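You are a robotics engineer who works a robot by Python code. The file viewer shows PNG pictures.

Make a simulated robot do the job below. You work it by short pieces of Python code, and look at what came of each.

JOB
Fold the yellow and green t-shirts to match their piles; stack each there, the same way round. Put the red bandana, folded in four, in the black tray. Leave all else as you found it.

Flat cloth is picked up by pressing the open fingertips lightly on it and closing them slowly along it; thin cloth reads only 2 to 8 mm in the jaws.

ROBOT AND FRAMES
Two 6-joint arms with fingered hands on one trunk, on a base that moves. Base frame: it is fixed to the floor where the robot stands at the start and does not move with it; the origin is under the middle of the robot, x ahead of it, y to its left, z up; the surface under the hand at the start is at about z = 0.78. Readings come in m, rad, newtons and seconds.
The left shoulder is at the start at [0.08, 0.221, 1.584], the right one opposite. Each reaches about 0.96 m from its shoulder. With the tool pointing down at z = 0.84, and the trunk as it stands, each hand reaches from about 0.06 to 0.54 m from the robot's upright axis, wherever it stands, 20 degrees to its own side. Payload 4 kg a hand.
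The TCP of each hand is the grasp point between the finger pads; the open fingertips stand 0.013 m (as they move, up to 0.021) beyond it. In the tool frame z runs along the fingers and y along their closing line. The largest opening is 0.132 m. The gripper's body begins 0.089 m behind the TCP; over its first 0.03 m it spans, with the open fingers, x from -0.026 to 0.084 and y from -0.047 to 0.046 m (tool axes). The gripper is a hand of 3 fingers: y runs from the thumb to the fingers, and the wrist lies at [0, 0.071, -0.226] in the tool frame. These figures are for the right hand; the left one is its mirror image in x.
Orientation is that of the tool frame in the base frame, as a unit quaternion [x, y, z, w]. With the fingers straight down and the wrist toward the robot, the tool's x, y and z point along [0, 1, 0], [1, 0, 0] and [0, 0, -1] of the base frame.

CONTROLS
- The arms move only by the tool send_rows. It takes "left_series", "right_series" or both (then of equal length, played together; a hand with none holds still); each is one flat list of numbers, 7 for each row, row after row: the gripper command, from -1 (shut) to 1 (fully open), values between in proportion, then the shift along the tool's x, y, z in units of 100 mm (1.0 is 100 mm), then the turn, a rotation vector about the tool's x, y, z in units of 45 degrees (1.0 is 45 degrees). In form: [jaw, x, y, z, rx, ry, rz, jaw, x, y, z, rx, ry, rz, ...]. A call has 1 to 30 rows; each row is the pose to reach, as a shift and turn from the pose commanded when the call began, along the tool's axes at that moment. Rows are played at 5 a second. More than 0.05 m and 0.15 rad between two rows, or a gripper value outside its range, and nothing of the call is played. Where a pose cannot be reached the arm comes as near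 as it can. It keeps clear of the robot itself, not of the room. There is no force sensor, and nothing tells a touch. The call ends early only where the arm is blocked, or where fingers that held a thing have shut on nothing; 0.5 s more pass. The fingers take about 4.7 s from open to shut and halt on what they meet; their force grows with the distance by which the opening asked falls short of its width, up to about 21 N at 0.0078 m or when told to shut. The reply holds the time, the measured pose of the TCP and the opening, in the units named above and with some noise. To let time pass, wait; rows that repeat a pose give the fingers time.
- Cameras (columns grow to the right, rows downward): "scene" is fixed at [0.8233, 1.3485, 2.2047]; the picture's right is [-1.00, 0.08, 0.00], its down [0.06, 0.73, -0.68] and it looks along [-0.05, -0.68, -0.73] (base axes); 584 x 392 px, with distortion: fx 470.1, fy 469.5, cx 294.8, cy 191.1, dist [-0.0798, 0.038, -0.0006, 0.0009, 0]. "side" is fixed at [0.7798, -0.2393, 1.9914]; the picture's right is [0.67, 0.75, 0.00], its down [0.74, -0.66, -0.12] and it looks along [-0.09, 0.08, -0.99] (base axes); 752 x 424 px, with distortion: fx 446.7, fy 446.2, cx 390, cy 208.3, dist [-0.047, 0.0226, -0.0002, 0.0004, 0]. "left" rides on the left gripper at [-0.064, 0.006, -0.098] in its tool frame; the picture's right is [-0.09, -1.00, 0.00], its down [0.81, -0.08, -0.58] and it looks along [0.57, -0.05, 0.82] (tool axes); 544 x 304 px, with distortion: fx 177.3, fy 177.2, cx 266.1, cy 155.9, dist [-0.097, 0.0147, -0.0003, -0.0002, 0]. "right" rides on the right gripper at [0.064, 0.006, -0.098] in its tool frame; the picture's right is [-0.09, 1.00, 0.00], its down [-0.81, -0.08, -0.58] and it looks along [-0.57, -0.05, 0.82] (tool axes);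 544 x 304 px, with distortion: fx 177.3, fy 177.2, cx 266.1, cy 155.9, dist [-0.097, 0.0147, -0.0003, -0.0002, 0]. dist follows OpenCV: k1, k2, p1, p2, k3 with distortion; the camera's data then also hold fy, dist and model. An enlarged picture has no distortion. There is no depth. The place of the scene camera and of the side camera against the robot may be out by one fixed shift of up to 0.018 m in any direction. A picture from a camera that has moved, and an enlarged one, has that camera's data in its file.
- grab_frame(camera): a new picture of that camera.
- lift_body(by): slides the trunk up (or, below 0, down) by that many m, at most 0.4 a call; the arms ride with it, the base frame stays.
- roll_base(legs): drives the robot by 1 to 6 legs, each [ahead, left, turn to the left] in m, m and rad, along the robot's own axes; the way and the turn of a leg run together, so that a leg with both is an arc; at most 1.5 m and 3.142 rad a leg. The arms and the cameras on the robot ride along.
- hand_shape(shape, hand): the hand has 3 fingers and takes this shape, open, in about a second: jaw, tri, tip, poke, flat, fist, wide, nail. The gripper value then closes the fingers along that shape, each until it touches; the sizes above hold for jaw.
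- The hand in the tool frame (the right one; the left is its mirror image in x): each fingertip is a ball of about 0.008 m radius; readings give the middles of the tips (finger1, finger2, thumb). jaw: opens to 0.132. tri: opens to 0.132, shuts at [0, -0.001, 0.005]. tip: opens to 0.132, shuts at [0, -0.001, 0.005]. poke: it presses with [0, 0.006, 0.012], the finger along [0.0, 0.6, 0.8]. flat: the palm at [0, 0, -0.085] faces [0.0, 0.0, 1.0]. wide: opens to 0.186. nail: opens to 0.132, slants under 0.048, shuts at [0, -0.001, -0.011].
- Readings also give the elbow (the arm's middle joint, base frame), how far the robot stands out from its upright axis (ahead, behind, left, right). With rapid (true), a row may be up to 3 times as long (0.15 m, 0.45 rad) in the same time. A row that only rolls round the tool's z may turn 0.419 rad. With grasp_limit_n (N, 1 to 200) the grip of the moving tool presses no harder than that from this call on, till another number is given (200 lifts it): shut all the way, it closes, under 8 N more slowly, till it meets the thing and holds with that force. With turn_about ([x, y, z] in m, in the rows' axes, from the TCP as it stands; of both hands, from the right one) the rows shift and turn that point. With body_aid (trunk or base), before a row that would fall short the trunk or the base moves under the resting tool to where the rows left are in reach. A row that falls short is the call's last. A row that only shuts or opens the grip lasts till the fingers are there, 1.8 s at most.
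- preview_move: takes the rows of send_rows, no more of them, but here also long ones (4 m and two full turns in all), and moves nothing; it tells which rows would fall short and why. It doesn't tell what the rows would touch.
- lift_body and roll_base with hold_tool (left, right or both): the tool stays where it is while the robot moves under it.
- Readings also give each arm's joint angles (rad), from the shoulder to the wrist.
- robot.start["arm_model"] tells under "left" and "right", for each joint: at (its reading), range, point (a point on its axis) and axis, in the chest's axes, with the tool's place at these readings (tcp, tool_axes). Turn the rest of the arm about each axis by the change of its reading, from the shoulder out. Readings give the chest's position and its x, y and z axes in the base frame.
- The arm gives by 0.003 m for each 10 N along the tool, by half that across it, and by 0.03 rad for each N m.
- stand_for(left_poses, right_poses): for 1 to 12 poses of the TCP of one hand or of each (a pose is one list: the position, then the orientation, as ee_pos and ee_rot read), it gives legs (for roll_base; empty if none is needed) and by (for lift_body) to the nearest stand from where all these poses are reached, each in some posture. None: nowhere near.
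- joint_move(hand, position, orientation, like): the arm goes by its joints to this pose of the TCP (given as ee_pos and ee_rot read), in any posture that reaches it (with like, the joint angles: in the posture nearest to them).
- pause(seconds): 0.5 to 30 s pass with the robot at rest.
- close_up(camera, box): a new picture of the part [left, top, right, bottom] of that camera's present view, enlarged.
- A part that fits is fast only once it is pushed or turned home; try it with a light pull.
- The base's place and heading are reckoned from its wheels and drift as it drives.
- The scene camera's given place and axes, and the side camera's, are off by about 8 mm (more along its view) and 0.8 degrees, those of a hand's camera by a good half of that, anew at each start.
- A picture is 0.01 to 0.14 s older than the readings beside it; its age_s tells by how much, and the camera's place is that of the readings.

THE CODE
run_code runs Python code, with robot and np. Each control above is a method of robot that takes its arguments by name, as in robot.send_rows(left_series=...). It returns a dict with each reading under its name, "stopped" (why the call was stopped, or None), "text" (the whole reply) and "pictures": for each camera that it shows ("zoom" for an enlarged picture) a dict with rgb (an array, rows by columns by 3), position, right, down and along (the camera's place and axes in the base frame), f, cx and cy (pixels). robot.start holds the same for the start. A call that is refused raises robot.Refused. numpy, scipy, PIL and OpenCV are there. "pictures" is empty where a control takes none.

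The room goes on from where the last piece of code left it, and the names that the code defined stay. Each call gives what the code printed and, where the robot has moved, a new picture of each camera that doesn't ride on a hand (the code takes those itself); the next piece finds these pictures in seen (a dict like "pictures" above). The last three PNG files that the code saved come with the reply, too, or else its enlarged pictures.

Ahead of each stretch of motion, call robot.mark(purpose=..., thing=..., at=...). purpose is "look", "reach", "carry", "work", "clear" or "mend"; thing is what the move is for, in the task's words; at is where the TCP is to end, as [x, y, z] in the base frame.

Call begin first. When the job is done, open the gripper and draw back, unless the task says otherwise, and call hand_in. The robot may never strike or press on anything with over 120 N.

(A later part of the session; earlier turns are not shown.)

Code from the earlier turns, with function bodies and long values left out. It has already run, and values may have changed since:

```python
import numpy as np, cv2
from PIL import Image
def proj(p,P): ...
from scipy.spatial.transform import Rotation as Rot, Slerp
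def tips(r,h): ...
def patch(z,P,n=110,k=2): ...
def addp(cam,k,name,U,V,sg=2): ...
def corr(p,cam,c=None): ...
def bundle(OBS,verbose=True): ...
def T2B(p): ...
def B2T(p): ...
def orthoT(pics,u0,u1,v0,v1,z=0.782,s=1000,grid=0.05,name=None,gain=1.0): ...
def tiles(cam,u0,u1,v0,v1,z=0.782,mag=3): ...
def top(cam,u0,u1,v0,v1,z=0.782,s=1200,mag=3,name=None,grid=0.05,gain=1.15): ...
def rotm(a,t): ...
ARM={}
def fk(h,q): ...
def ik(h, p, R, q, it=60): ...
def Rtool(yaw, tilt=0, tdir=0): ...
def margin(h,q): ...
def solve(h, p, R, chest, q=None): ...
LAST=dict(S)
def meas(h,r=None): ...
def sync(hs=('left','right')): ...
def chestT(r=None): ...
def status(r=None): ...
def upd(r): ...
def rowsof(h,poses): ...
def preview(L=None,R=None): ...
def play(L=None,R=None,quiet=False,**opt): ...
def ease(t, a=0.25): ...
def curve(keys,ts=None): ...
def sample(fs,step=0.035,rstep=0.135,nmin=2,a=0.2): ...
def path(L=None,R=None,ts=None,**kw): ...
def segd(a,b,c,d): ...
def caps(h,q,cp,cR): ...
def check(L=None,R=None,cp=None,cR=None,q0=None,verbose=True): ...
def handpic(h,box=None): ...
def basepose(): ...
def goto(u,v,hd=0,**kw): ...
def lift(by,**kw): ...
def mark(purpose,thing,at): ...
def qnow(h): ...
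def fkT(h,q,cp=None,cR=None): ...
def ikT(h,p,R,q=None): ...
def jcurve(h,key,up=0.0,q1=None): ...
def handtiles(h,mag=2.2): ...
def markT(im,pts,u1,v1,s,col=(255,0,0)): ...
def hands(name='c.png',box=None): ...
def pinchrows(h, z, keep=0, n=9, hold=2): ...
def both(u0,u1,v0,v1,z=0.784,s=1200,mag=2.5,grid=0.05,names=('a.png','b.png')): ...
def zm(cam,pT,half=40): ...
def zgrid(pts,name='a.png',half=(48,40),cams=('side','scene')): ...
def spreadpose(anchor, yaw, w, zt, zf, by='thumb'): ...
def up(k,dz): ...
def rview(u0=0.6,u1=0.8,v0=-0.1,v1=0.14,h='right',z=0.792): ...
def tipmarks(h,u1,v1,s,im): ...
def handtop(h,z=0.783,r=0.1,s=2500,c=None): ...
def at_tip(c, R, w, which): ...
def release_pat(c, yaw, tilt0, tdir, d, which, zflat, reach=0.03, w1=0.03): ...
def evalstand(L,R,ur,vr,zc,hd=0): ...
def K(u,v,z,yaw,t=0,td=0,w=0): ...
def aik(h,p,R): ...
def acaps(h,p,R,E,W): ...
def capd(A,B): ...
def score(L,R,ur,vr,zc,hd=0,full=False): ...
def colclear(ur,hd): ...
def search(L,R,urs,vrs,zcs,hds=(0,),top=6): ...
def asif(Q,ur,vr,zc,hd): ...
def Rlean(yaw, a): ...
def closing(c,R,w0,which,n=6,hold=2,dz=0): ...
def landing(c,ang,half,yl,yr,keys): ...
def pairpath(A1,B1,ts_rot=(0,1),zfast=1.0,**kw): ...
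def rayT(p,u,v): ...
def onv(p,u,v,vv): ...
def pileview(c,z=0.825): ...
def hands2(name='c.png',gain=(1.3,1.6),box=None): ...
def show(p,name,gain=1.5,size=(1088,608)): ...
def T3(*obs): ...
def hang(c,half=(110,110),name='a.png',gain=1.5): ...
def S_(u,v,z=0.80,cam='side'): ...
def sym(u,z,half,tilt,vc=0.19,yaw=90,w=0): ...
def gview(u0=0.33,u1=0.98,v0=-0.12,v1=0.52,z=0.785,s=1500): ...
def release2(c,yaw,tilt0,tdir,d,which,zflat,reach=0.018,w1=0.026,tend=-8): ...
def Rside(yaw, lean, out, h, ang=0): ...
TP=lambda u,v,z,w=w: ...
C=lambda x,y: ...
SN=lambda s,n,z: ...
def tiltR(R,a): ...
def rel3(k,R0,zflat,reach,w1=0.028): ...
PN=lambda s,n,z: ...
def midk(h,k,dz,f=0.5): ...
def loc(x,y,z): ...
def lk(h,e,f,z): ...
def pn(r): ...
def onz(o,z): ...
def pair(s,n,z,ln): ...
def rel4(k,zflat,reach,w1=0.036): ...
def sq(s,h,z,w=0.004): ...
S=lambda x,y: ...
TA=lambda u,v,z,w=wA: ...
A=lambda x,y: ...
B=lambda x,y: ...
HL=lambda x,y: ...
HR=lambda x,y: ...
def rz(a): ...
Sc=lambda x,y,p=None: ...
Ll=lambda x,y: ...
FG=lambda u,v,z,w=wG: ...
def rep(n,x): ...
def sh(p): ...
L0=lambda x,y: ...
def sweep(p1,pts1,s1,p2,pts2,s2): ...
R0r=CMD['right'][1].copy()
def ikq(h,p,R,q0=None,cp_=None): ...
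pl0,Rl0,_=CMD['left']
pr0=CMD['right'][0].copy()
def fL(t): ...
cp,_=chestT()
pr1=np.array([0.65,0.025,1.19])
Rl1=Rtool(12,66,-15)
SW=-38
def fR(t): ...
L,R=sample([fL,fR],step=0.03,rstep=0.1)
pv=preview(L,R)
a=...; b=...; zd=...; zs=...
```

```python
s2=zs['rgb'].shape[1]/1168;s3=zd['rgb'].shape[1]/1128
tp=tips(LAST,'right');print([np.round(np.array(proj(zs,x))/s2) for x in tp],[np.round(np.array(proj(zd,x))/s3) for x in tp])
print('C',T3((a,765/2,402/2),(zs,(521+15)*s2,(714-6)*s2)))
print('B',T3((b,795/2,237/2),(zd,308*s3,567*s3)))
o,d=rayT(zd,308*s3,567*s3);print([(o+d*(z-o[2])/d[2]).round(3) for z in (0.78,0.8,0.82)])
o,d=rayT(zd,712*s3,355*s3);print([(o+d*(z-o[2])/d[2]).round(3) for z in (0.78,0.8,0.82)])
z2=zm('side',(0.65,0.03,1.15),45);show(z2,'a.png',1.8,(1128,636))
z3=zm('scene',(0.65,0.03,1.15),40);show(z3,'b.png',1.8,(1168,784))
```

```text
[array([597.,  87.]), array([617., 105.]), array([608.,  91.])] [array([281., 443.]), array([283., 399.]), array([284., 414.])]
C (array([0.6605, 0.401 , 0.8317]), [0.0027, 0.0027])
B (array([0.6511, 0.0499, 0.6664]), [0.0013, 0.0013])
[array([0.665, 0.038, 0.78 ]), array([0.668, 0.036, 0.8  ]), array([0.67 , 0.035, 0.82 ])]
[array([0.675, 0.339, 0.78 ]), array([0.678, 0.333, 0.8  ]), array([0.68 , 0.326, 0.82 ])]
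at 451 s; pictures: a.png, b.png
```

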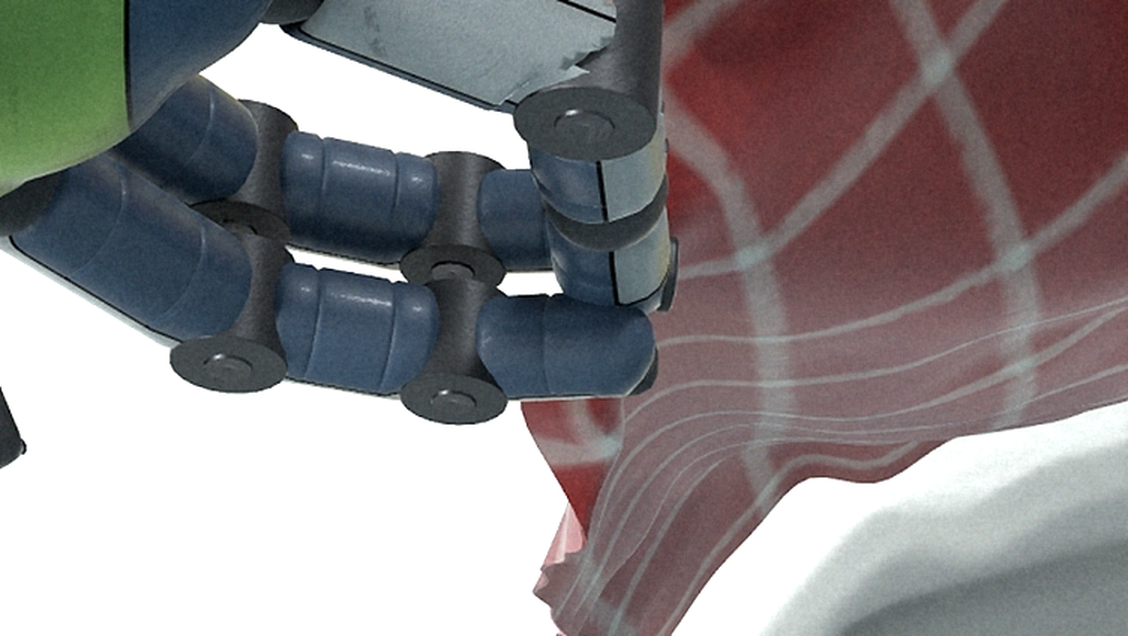

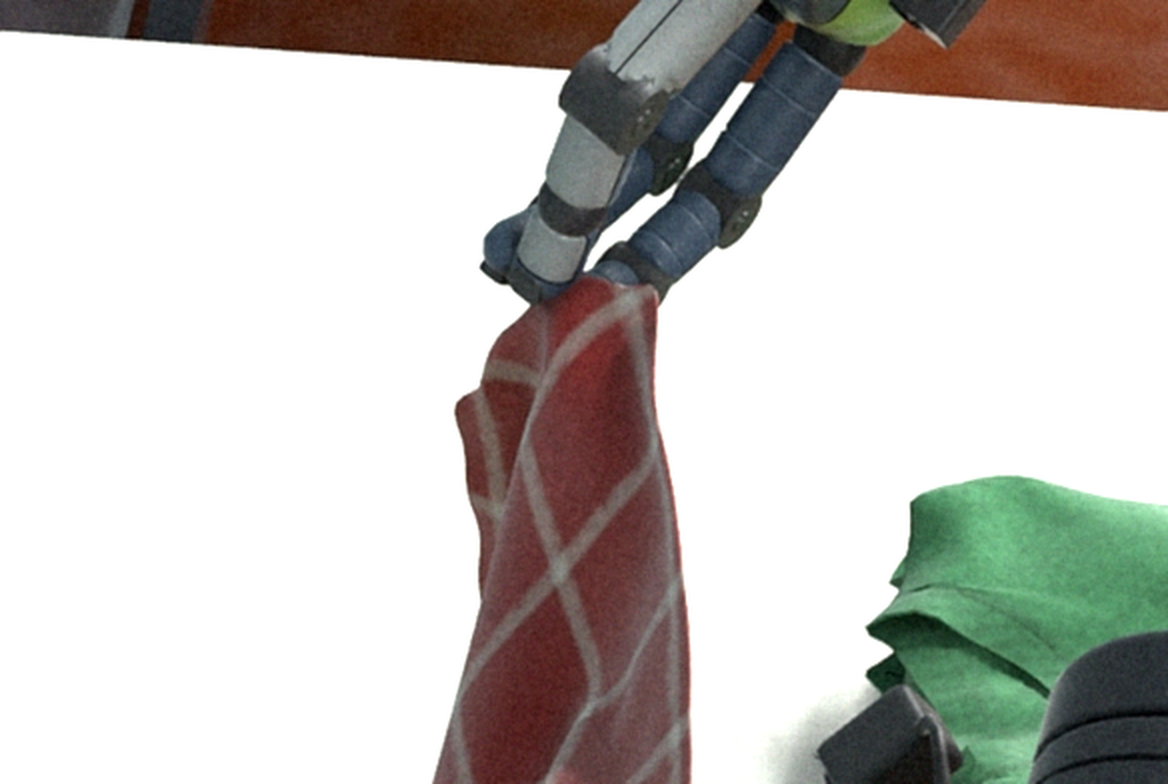

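```python
for zc in (1.575,1.52,1.47):
  for nm,pR,pL in (('far',(0.885,0.025,0.985),(0.885,0.35,0.95)),('end',(0.665,0.025,0.80),(0.705,0.35,0.797))):
    s=''
    for a_ in (-38,-55,-70): s+=' R%d %.2f'%(a_,score(None,[(np.array(pR),rz(a_)@R0r,0)],cp[0],cp[1],zc)[0])
    for y_,t_,td in ((0,55,0),(0,45,0),(0,30,0),(0,15,0)): s+=' L%d %.2f'%(t_,score([(np.array(pL),Rtool(y_,t_,td),0)],None,cp[0],cp[1],zc)[0])
    print(zc,nm,s)
kl=[K(0.685,0.35,1.14,8,64,-10),K(0.78,0.352,1.045,3,58,-4),K(0.885,0.355,0.95,0,55,0)]
kr=[(np.array([0.685,0.025,1.168]),rz(-44)@R0r,0),(np.array([0.78,0.025,1.078]),rz(-55)@R0r,0),(np.array([0.885,0.025,0.985]),rz(-65)@R0r,0)]
L,R=path(L=kl,R=kr,ts=[0,0.05,0.18,0.32],step=0.025)
check(L,R);print(preview(L,R))
```

```text
1.575 far  R-38 0.14 R-55 0.32 R-70 0.39 L55 0.38 L45 0.33 L30 0.17 L15 -0.17
1.575 end  R-38 -0.11 R-55 -0.01 R-70 0.11 L55 0.34 L45 0.35 L30 0.29 L15 0.08
1.52 far  R-38 0.33 R-55 0.46 R-70 0.37 L55 0.49 L45 0.44 L30 0.31 L15 -0.03
1.52 end  R-38 0.24 R-55 0.33 R-70 0.22 L55 0.35 L45 0.43 L30 0.45 L15 0.32
1.47 far  R-38 0.44 R-55 0.47 R-70 0.37 L55 0.45 L45 0.36 L30 0.15 L15 0.10
1.47 end  R-38 0.38 R-55 0.17 R-70 0.11 L55 0.30 L45 0.37 L30 0.36 L15 0.14
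n 18 {'left': 'err 0.0001 marg 0.18@(0, 2) dq 0.12', 'right': 'err 0.0001 marg 0.42@(0, 2) dq 0.11'} arms 0.223 zmin 0.972 umax 0.915
every row is in reach
left fingertips at the last pose, as now bent (base frame): [[0.944, 0.149, 0.95], [0.949, 0.172, 0.95], [0.941, 0.161, 0.945]]
right fingertips at the last pose, as now bent (base frame): [[0.876, -0.173, 0.985], [0.867, -0.153, 0.975], [0.872, -0.161, 0.987]]
at 451 s; pictures: scene, side
```

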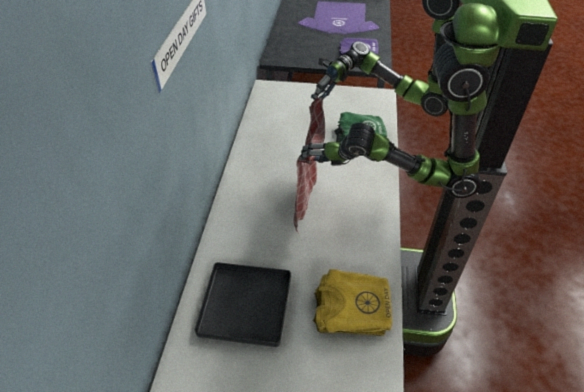

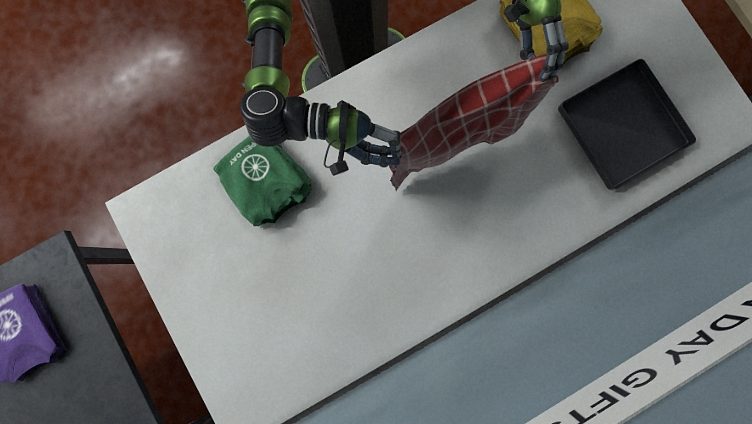

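```python
kl=[K(0.685,0.348,1.145,8,64,-10),K(0.78,0.347,1.05,3,58,-4),K(0.885,0.347,0.955,0,55,0)]
kr=[(np.array([0.685,0.025,1.168]),rz(-44)@R0r,0),(np.array([0.78,0.025,1.078]),rz(-55)@R0r,0),(np.array([0.885,0.025,0.985]),rz(-65)@R0r,0)]
L,R=path(L=kl,R=kr,ts=[0,0.05,0.18,0.32],step=0.025)
mark('work','red bandana',L[-1][0])
play(L,R)
gview(0.55,0.98,-0.12,0.5,z=0.783,s=1700)
a,b=hands2()
```

```text
t=455.0 stopped: None chest [0.178 0.188 1.575] hd 0.0
  left [0.8853 0.3458 0.9551] err [ 0.3 -1.2  0.1] rot 0.004 w 0.0 tips [[-0.0117, 0.0048, 0.006], [0.0118, 0.0038, 0.0059], [-0.0011, -0.0029, 0.0038]] q [-0.12, 0.32, 1.1, -0.03, -1.16, 0.13]
  right [0.8857 0.0229 0.9853] err [ 0.7 -2.1  0.3] rot 0.004 w 0.0014 tips [[0.0113, 0.0026, 0.0032], [-0.0115, 0.0048, 0.0044], [0.0002, -0.0017, -0.0003]] q [0.07, 0.21, 1.06, 1.94, -0.64, 0.84]
at 455 s; pictures: scene, side, a.png, b.png, c.png
```

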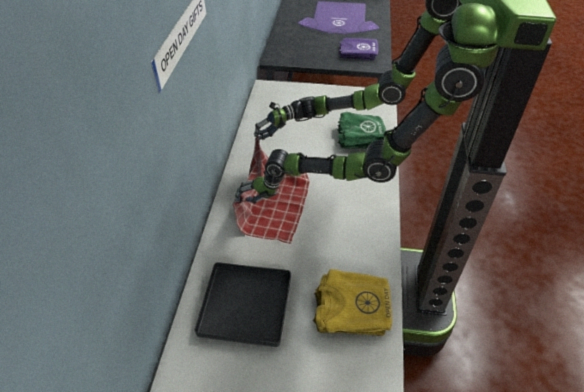

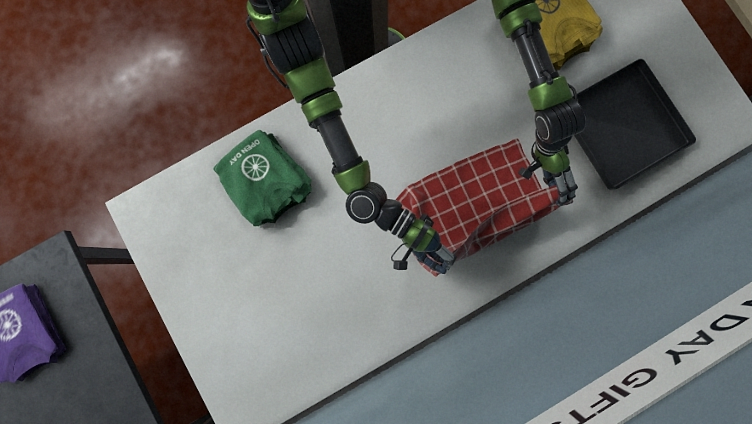

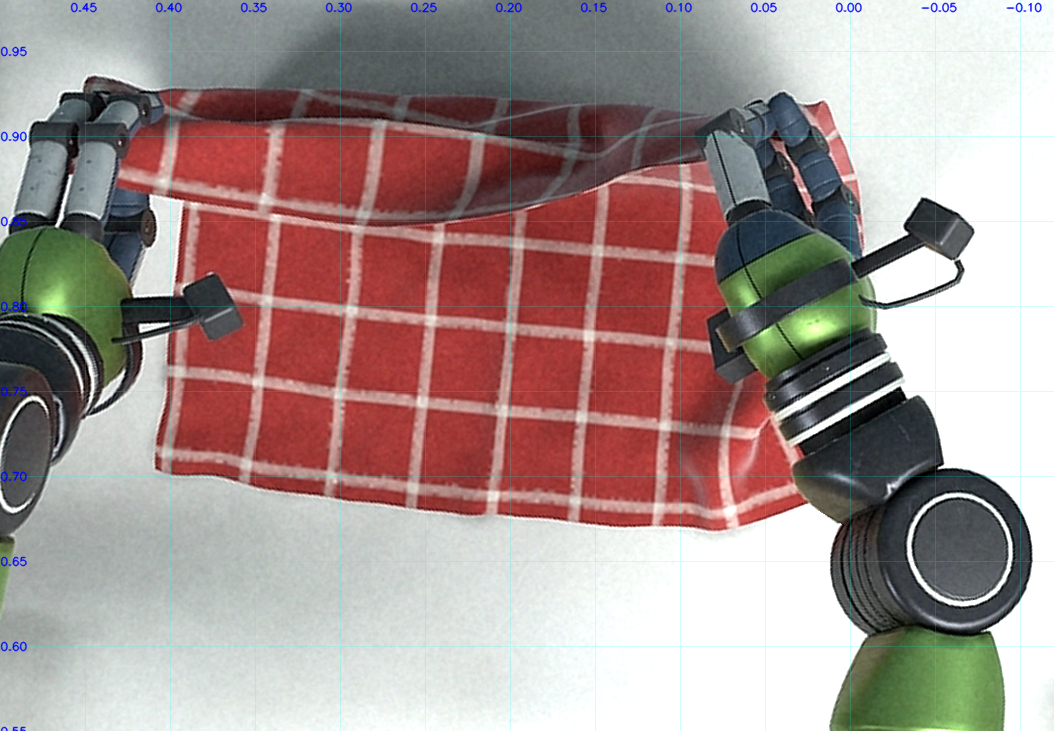

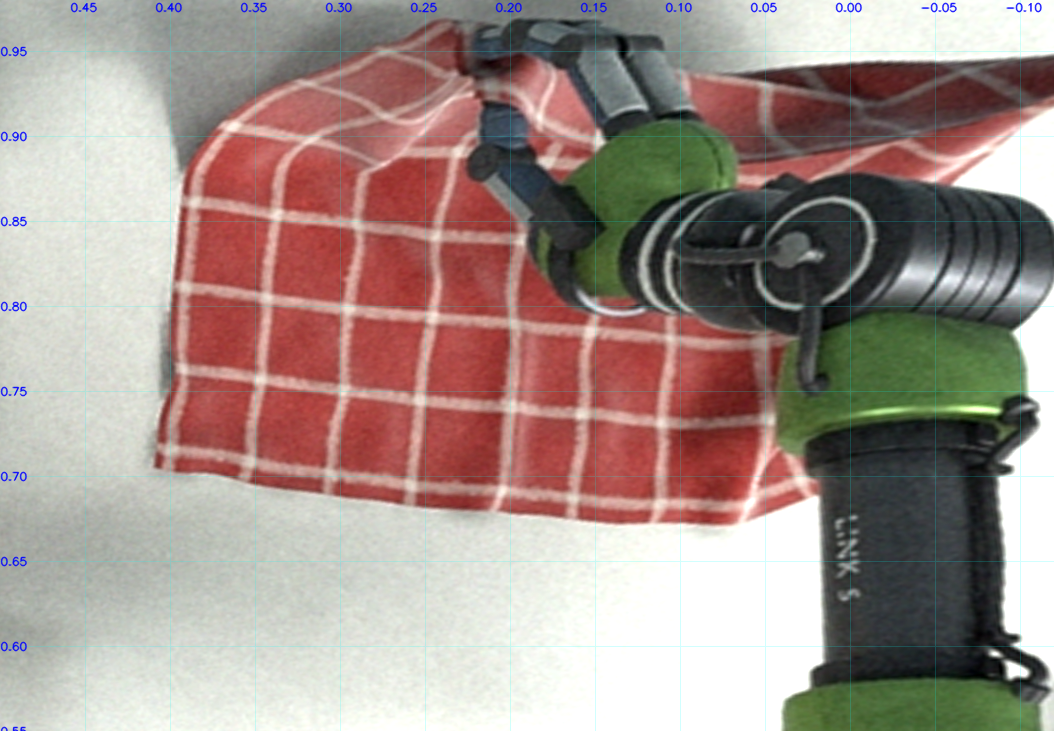

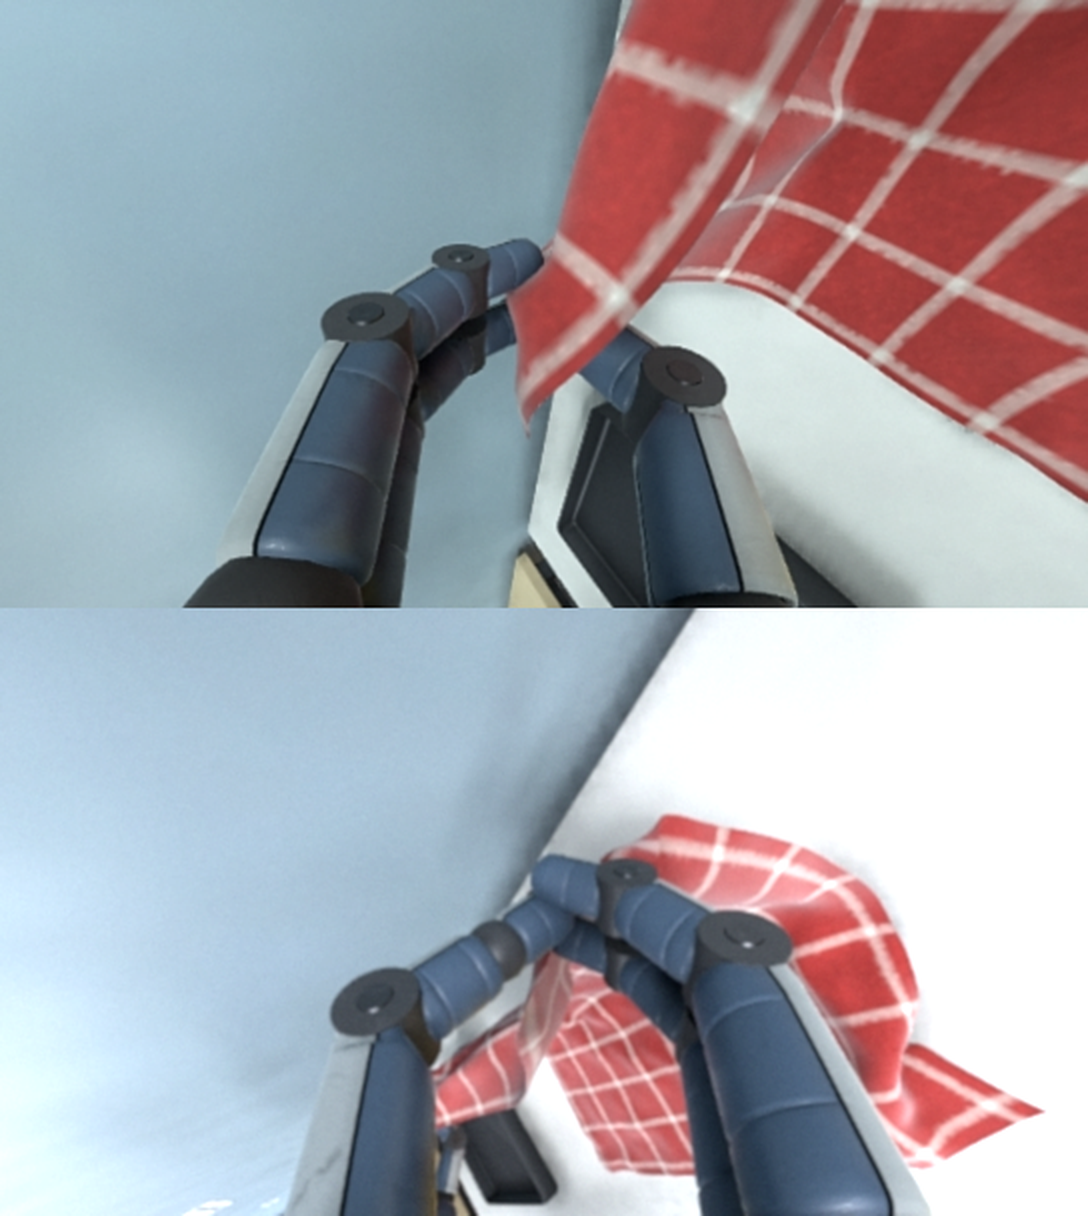

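```python
im=orthoT(handtiles('right',2.6),0.62,0.96,-0.08,0.2,z=0.783,s=2500,grid=0.02,gain=1.3);Image.fromarray(np.asarray(im)).save('a.png')
im=orthoT(handtiles('left',2.6),0.62,0.96,0.18,0.46,z=0.783,s=2500,grid=0.02,gain=1.2);Image.fromarray(np.asarray(im)).save('b.png')
pb=handpic('right',[300,80,544,304]);show(pb,'c.png',1.5,(976,896))
```

```text
at 455 s; pictures: a.png, b.png, c.png
```

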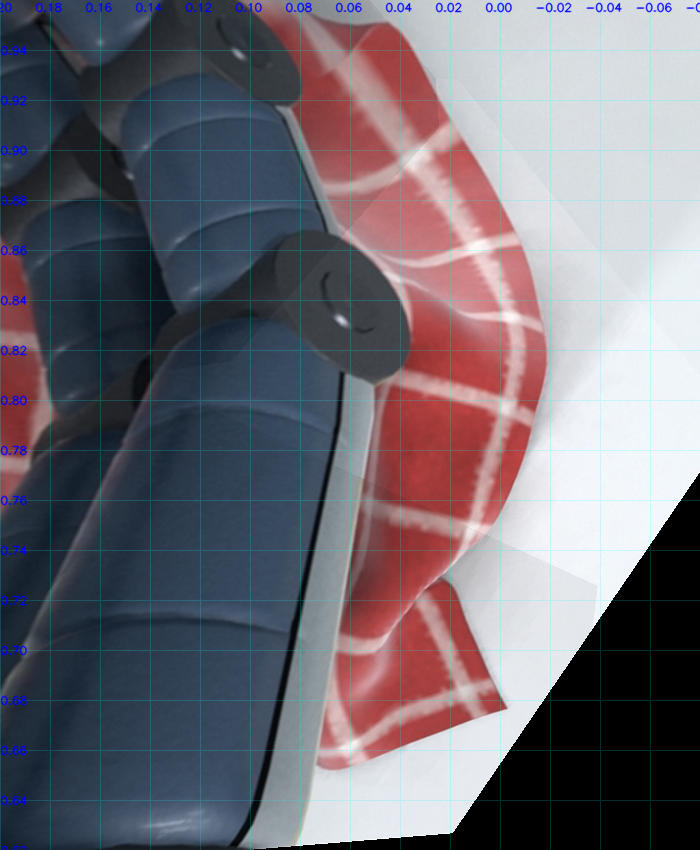

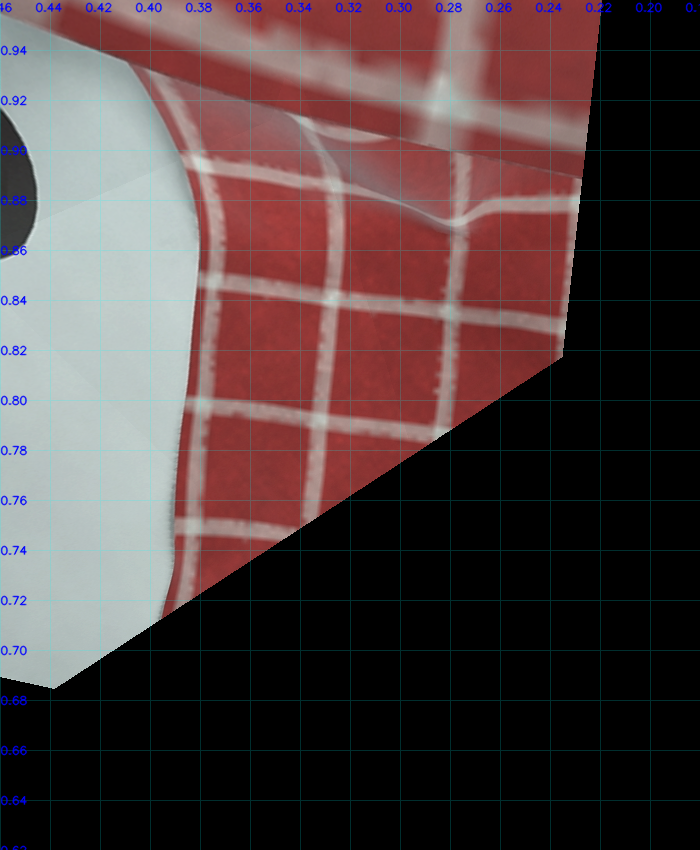

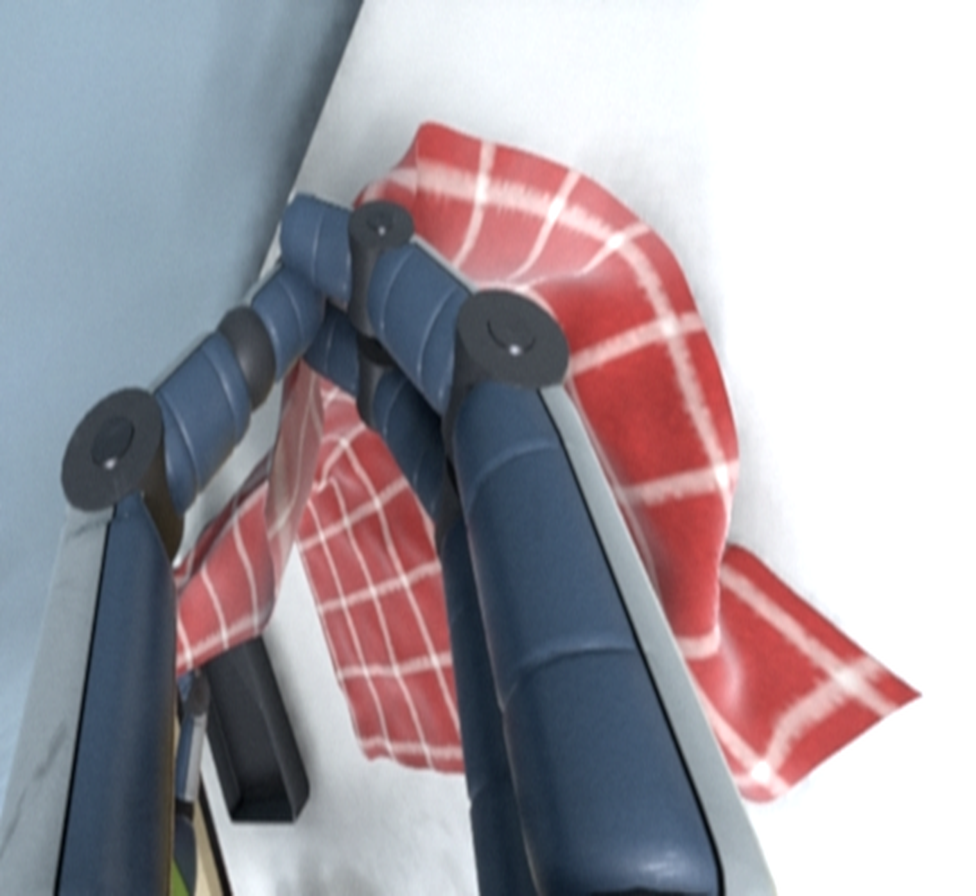

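```python
kl=[K(0.835,0.35,0.928,-2,50,-2),K(0.782,0.353,0.878,-4,44,-4),K(0.752,0.355,0.825,-5,38,-5)]
kr=[(np.array([0.80,0.034,0.957]),rz(-67)@R0r,0),(np.array([0.718,0.043,0.892]),rz(-69)@R0r,0),(np.array([0.672,0.048,0.828]),rz(-70)@R0r,0)]
L,R=path(L=kl,R=kr,ts=[0,0.09,0.195,0.275],step=0.022)
check(L,R);pv=preview(L,R);print(pv)
if 'every row' in str(pv):
    mark('work','red bandana',L[-1][0])
    play(L,R)
    gview(0.55,0.98,-0.12,0.5,z=0.783,s=1700)
    a,b=hands2()
```

```text
n 17 {'left': 'err 0.0002 marg 0.75@(8, 4) dq 0.05', 'right': 'err 0.0001 marg 0.22@(16, 3) dq 0.08'} arms 0.205 zmin 0.860 umax 0.913
every row is in reach
left fingertips at the last pose, as now bent (base frame): [[0.812, 0.176, 0.823], [0.819, 0.199, 0.823], [0.809, 0.19, 0.82]]
right fingertips at the last pose, as now bent (base frame): [[0.671, -0.107, 0.828], [0.664, -0.085, 0.818], [0.669, -0.094, 0.83]]
t=459.3 stopped: None chest [0.176 0.188 1.575] hd 0.0
  left [0.7522 0.3538 0.8252] err [ 0.2 -1.2  0.2] rot 0.005 w 0.0 tips [[-0.0117, 0.0048, 0.006], [0.0118, 0.0038, 0.0059], [0.0, -0.0024, 0.0044]] q [-0.11, 0.22, 0.95, 0.0, -1.2, 0.03]
  right [0.6725 0.0463 0.8284] err [ 0.5 -1.7  0.4] rot 0.004 w 0.0005 tips [[0.0113, 0.0026, 0.0032], [-0.0115, 0.0048, 0.0044], [-0.0006, -0.0009, -0.0001]] q [-0.05, -0.09, 0.84, 2.62, -0.85, 0.08]
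at 460 s; pictures: scene, side, a.png, b.png, c.png
```

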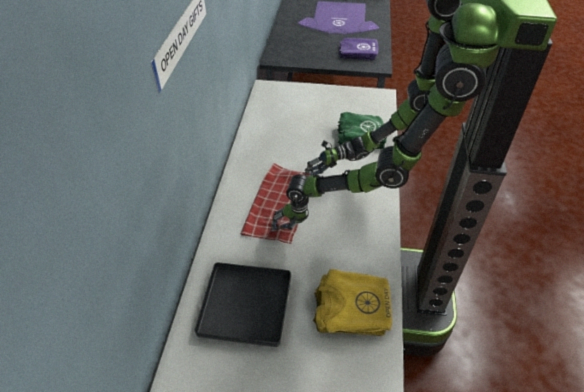

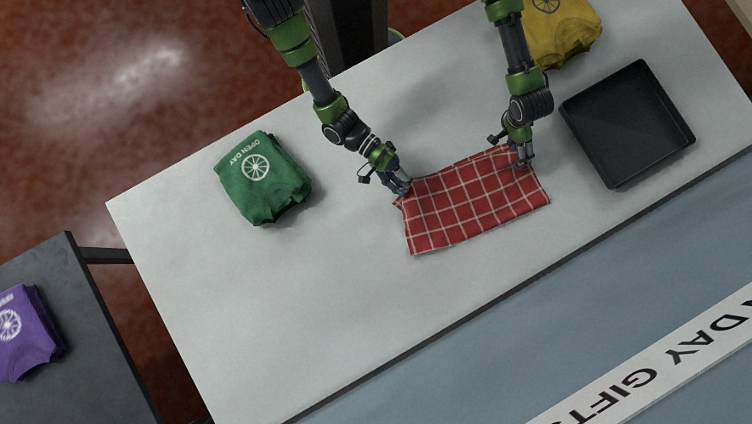

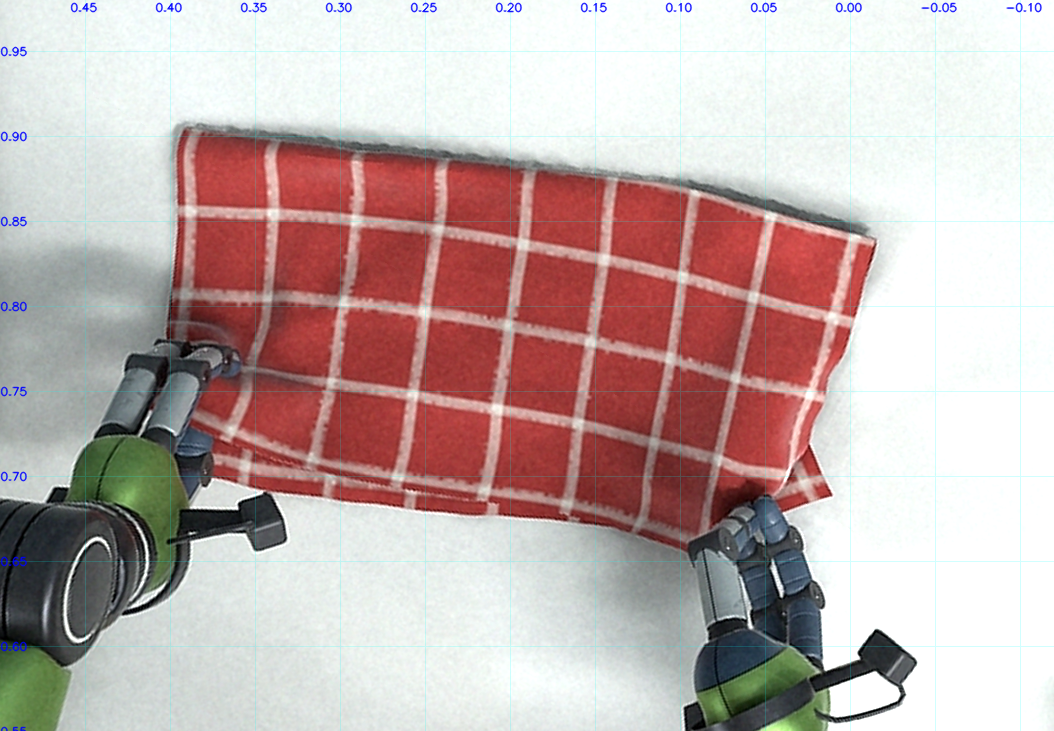

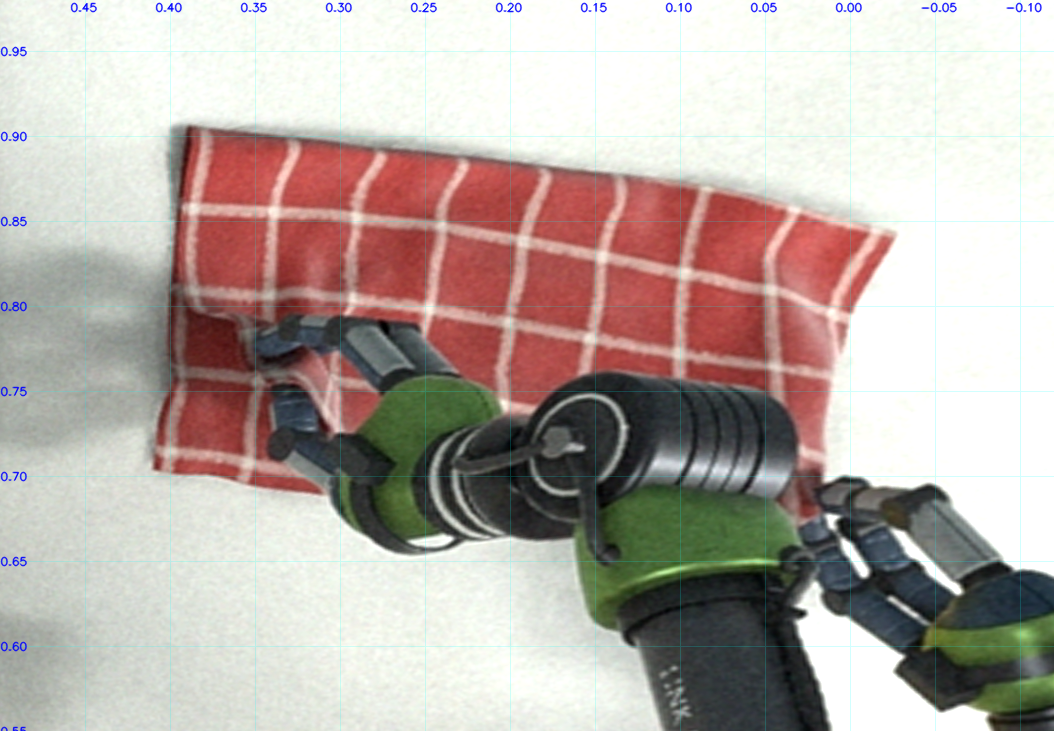

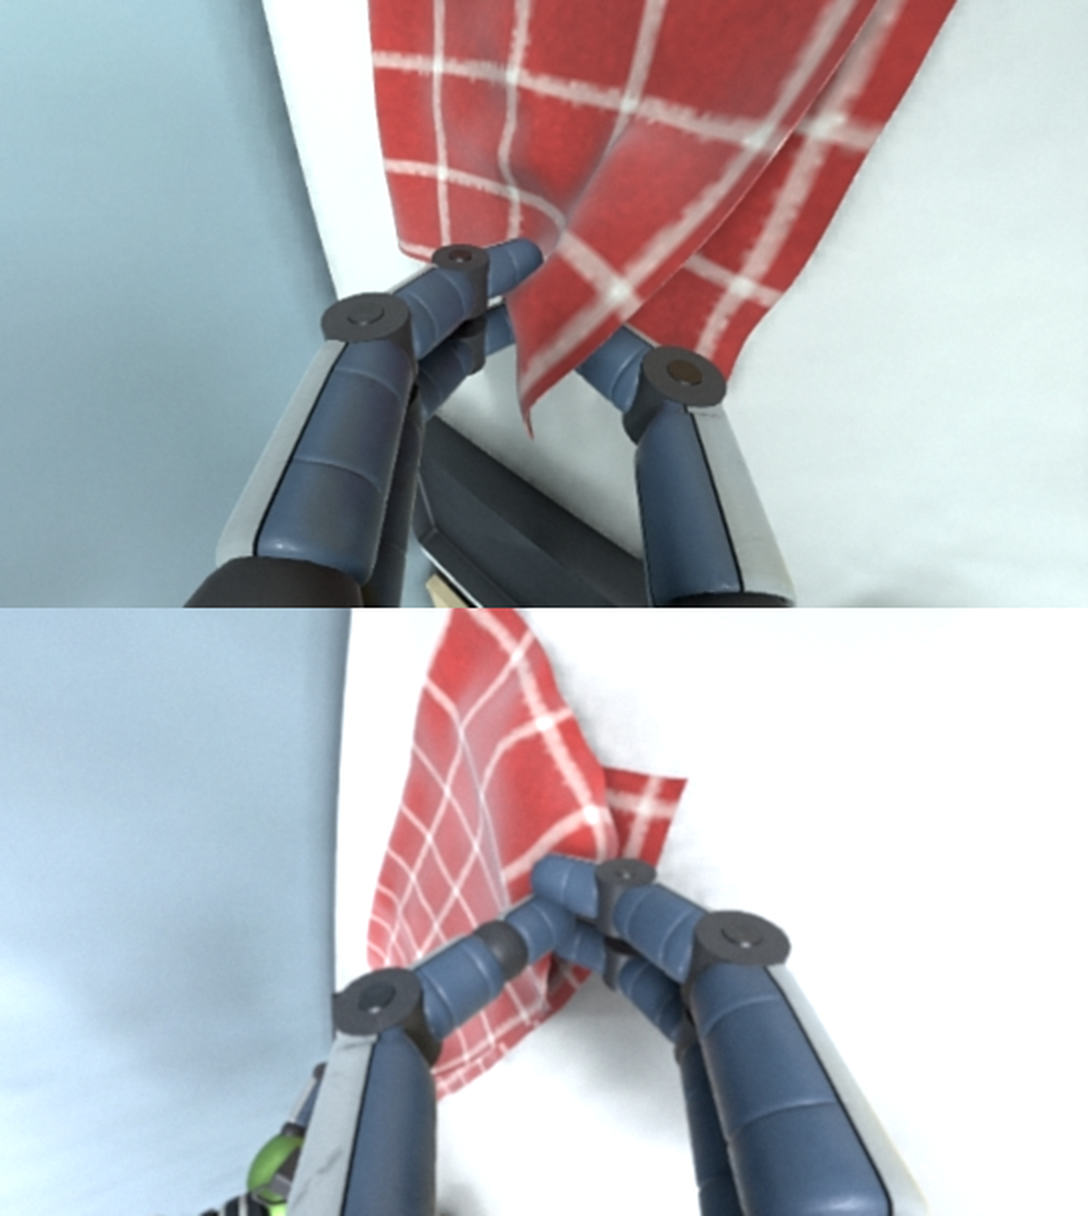

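```python
RL=Rtool(-5,34,-5);RR=rz(-70)@R0r
dB=np.array([-0.995,0.096,0])
cT=np.array([0.744,0.357,0.7965])+[-0.004,0,0]      # left thumb tip
kL0=at_tip(cT,RL,0,'thumb');print(kL0[0])
pR0=np.array([0.671,0.046,0.809]);cF=pR0+RR@np.array([0,0.009,0.005]);print(cF)
A,B=path(L=[kL0],R=[at_tip(cF,RR,0,'fingers')],step=0.012,nmin=3)
dR=np.array([-np.cos(np.radians(12)),-np.sin(np.radians(12)),0])
for w in (0.008,0.016,0.024):
    A.append(at_tip(cT+[0,0,0.0],RL,w,'thumb'));B.append(at_tip(cF,RR,w,'fingers'))
for s,dz in ((0.006,0),(0.018,0),(0.033,0.001),(0.05,0.002),(0.068,0.006),(0.085,0.018),(0.10,0.038),(0.11,0.058),(0.114,0.07)):
    A.append(at_tip(cT+dB*s+[0,0,dz],RL,0.026,'thumb'));B.append(at_tip(cF+dR*s*0.6+[0,0,dz*1.0+s*0.1],RR,0.026,'fingers'))
check(A,B);pv=preview(A,B);print(pv)
if 'every row' in str(pv):
    mark('clear','red bandana',A[-1][0])
    play(A,B)
    gview(0.55,0.98,-0.12,0.5,z=0.783,s=1700)
    a,b=hands2()
```

```text
[0.74584045 0.35648903 0.80479687]
[0.6700824  0.04261456 0.79932029]
n 15 {'left': 'err 0.0001 marg 0.49@(14, 4) dq 0.13', 'right': 'err 0.0001 marg 0.19@(5, 3) dq 0.15'} arms 0.207 zmin 0.841 umax 0.785
every row is in reach
left fingertips at the last pose, as now bent (base frame): [[0.707, 0.21, 0.879], [0.714, 0.233, 0.879], [0.705, 0.224, 0.877]]
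right fingertips at the last pose, as now bent (base frame): [[0.609, -0.104, 0.899], [0.602, -0.083, 0.889], [0.605, -0.092, 0.9]]
t=463.1 stopped: None chest [0.175 0.188 1.575] hd 0.0
  left [0.642  0.3656 0.8817] err [-0.3 -1.   0.2] rot 0.006 w 0.0274 tips [[-0.0122, 0.0215, 0.0047], [0.0119, 0.0212, 0.0046], [-0.0004, -0.021, 0.004]] q [-0.12, -0.13, 1.54, 0.0, -1.52, 0.04]
  right [0.6105 0.0362 0.8991] err [ 0.2 -1.1  0.1] rot 0.006 w 0.0267 tips [[0.0122, 0.0212, 0.0054], [-0.0122, 0.0205, 0.0046], [0.0004, -0.0219, 0.0046]] q [-0.01, -0.4, 1.39, 2.42, -0.68, 0.31]
at 463 s; pictures: scene, side, a.png, b.png, c.png
```

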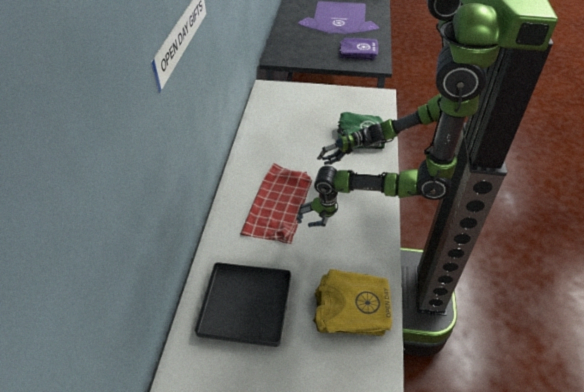

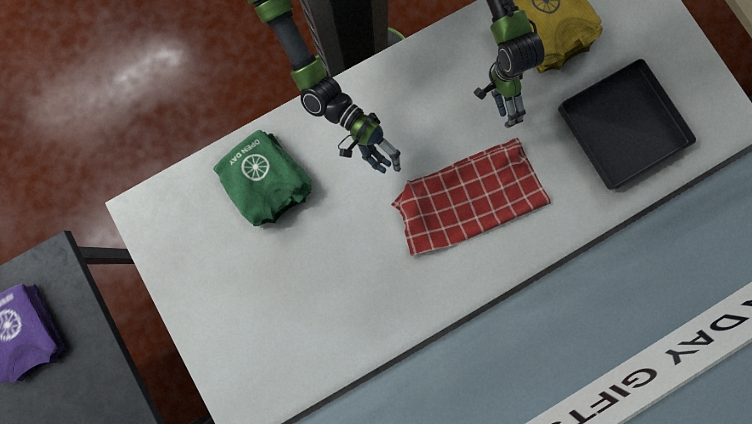

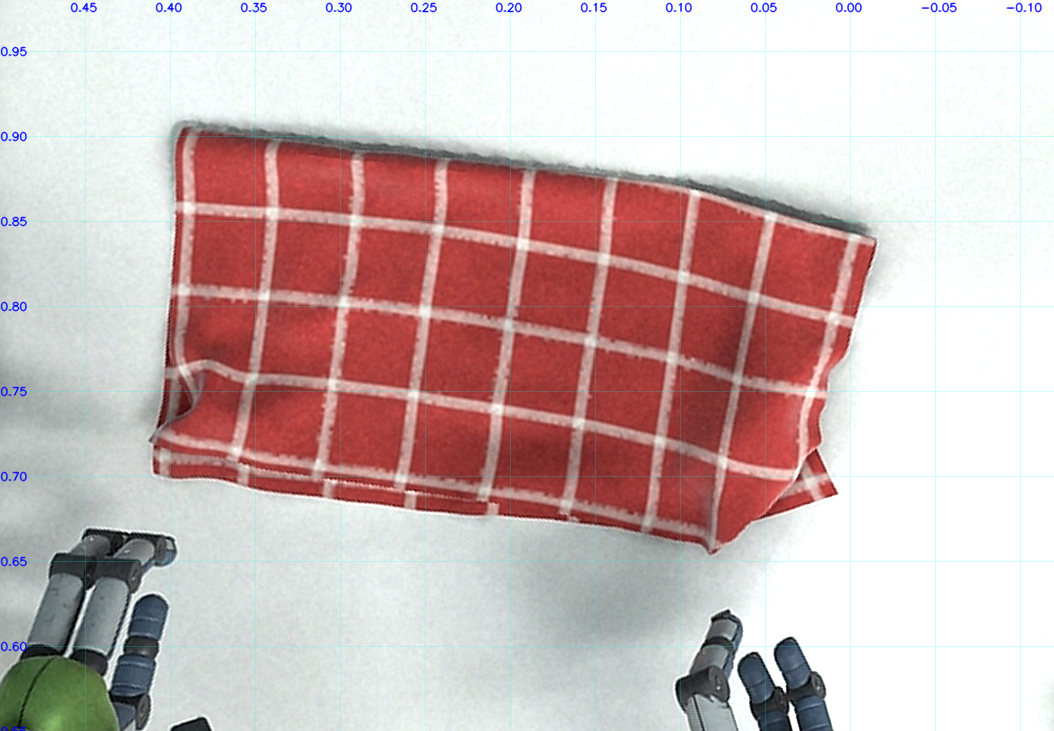

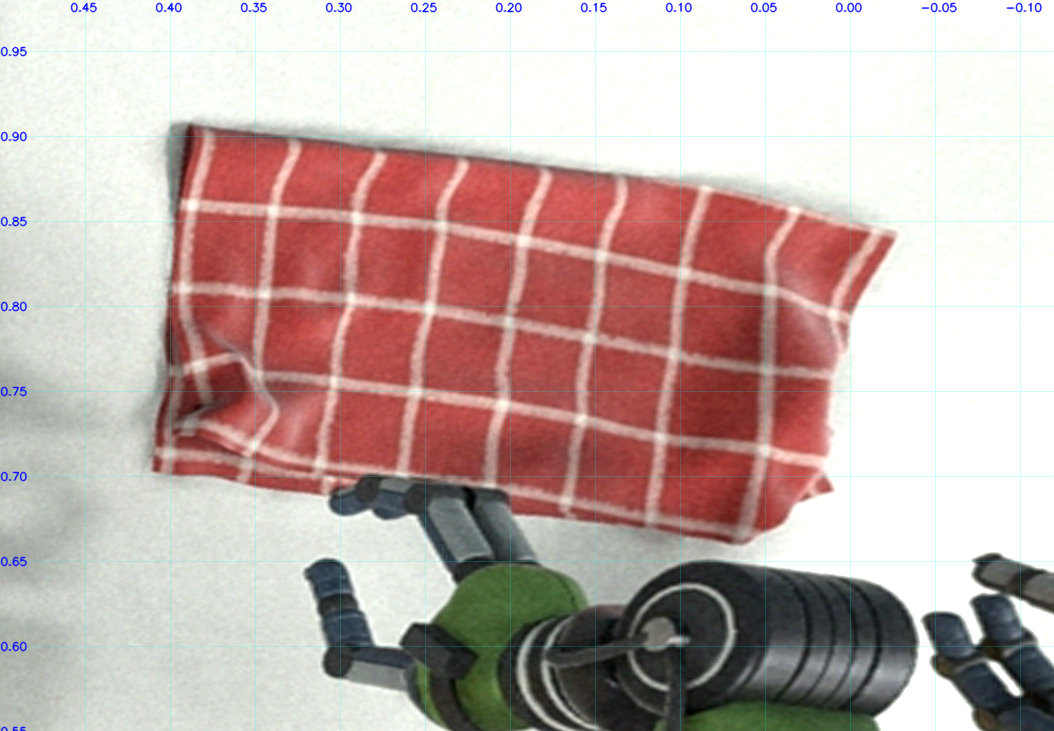

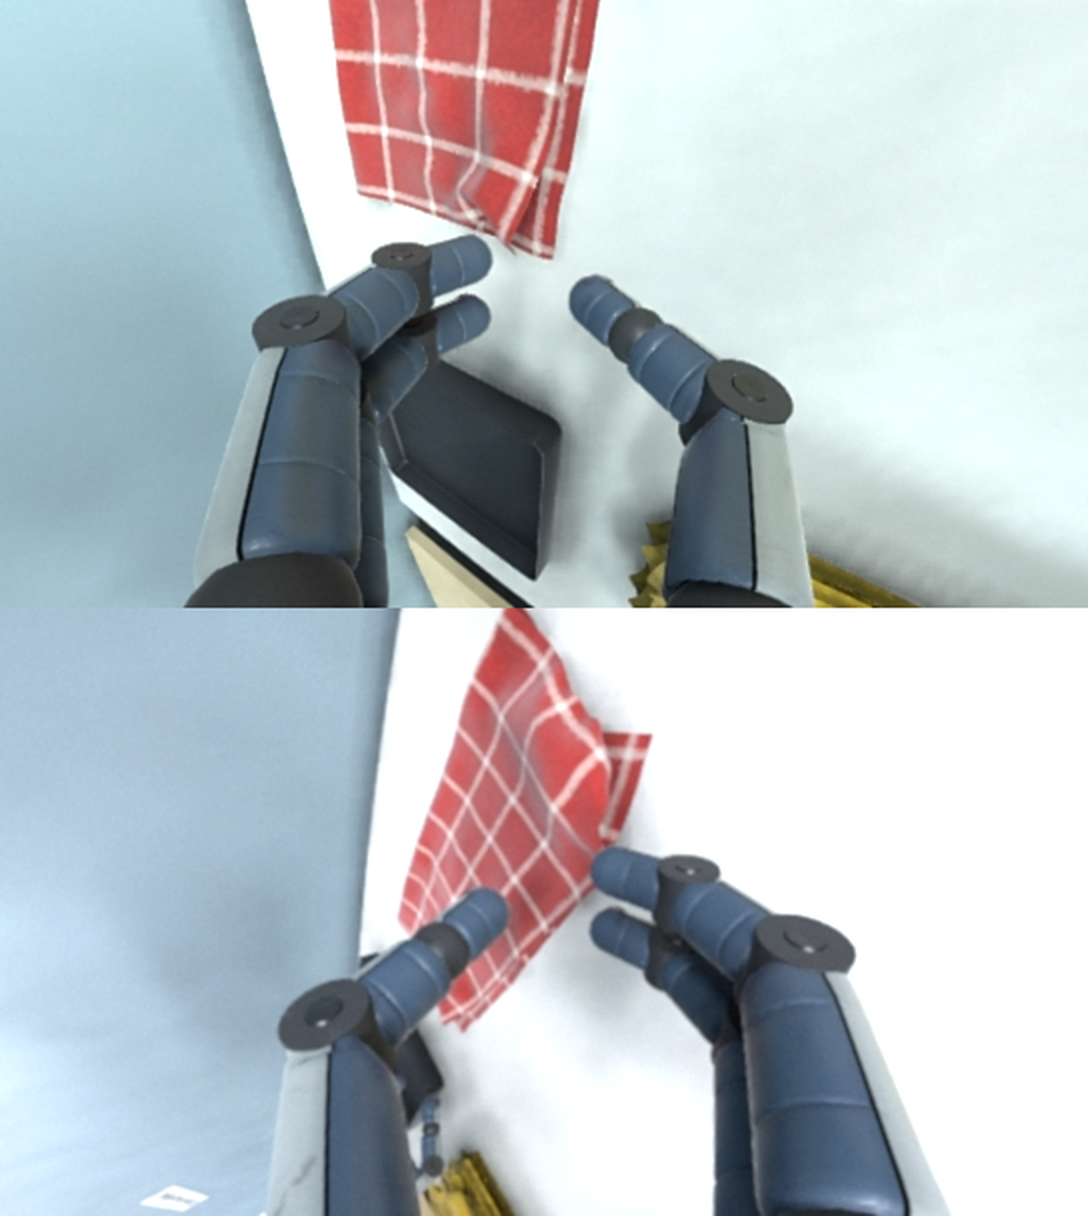

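```python
pN=np.array([0.711,0.199]);pF=np.array([0.843,0.182])
for far in ('left','right'):
    pl_,pr_=(pF,pN) if far=='left' else (pN,pF)
    Lk=[K(*pl_,z,82.5) for z in (0.792,0.86)];Rk=[K(*pr_,z,-97.5) for z in (0.792,0.86)]
    print('pinch far',far);search(Lk,Rk,[0.18,0.22,0.25],np.arange(0.0,0.41,0.05),[1.35,1.39,1.43,1.47],[-30,-15,0,15,30],top=5)
    Lk=[K(*pl_,z,82.5) for z in (0.792,0.86)];Rk=[K(*pr_,z,-97.5) for z in (0.792,0.86)]
    print(' hd0');search(Lk,Rk,[0.18,0.22,0.25],np.arange(0.0,0.41,0.05),[1.35,1.39,1.43,1.47],[0],top=3)
    ul,ur_=(0.888,0.756) if far=='left' else (0.756,0.888)
    Lk=[K(ul,v,z,90) for v,z in ((0.6,0.97),(0.69,0.9),(0.775,0.797))];Rk=[K(ur_,v,z,-90) for v,z in ((0.6,0.97),(0.69,0.9),(0.775,0.797))]
    print('tray far',far);search(Lk,Rk,[0.18,0.22,0.25],np.arange(0.45,0.91,0.05),[1.35,1.39,1.43,1.47,1.51],[-30,-15,0,15,30],top=5)
```

```text
pinch far left
[-0.024, 0.311, 0.0, 0.18, 0.25, 1.35, -30.0]
[-0.024, 0.277, 0.0, 0.18, 0.25, 1.39, -30.0]
[-0.024, 0.151, 0.0, 0.18, 0.25, 1.43, -30.0]
[-0.024, 0.362, 0.0, 0.18, 0.25, 1.35, -15.0]
[-0.024, 0.299, 0.0, 0.18, 0.3, 1.35, -15.0]
 hd0
[-0.024, 0.272, 0.0, 0.18, 0.1, 1.35, 0.0]
[-0.024, 0.239, 0.0, 0.18, 0.15, 1.35, 0.0]
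[-0.024, 0.182, 0.0, 0.18, 0.05, 1.39, 0.0]
tray far left
[-0.029, 0.198, -0.001, 0.22, 0.7, 1.43, -15.0]
[-0.029, 0.159, -0.001, 0.22, 0.75, 1.43, -15.0]
[-0.029, 0.145, -0.001, 0.22, 0.7, 1.39, -15.0]
[-0.029, 0.134, -0.001, 0.22, 0.75, 1.47, -15.0]
[-0.029, 0.1, -0.001, 0.22, 0.8, 1.43, -15.0]
pinch far right
[-0.025, 0.034, 0.0, 0.18, 0.35, 1.35, -15.0]
[-0.025, 0.007, 0.0, 0.18, 0.3, 1.35, -15.0]
[-0.025, 0.002, 0.0, 0.18, 0.4, 1.35, -15.0]
[-0.025, -0.016, 0.0, 0.18, 0.25, 1.35, -15.0]
[-0.025, 0.288, 0.0, 0.18, 0.15, 1.35, 30.0]
 hd0
[-0.025, 0.349, 0.0, 0.18, 0.3, 1.35, 0.0]
[-0.025, 0.348, 0.0, 0.18, 0.35, 1.35, 0.0]
[-0.025, 0.334, 0.0, 0.18, 0.25, 1.35, 0.0]
tray far right
[-0.029, 0.079, -0.001, 0.22, 0.6, 1.39, 15.0]
[-0.029, 0.039, -0.001, 0.22, 0.65, 1.43, 15.0]
[-0.029, 0.035, -0.001, 0.22, 0.55, 1.35, 15.0]
[-0.029, 0.214, -0.001, 0.22, 0.55, 1.39, 30.0]
[-0.029, 0.155, -0.001, 0.22, 0.5, 1.35, 30.0]
at 463 s; pictures: none, as the robot has not moved
```

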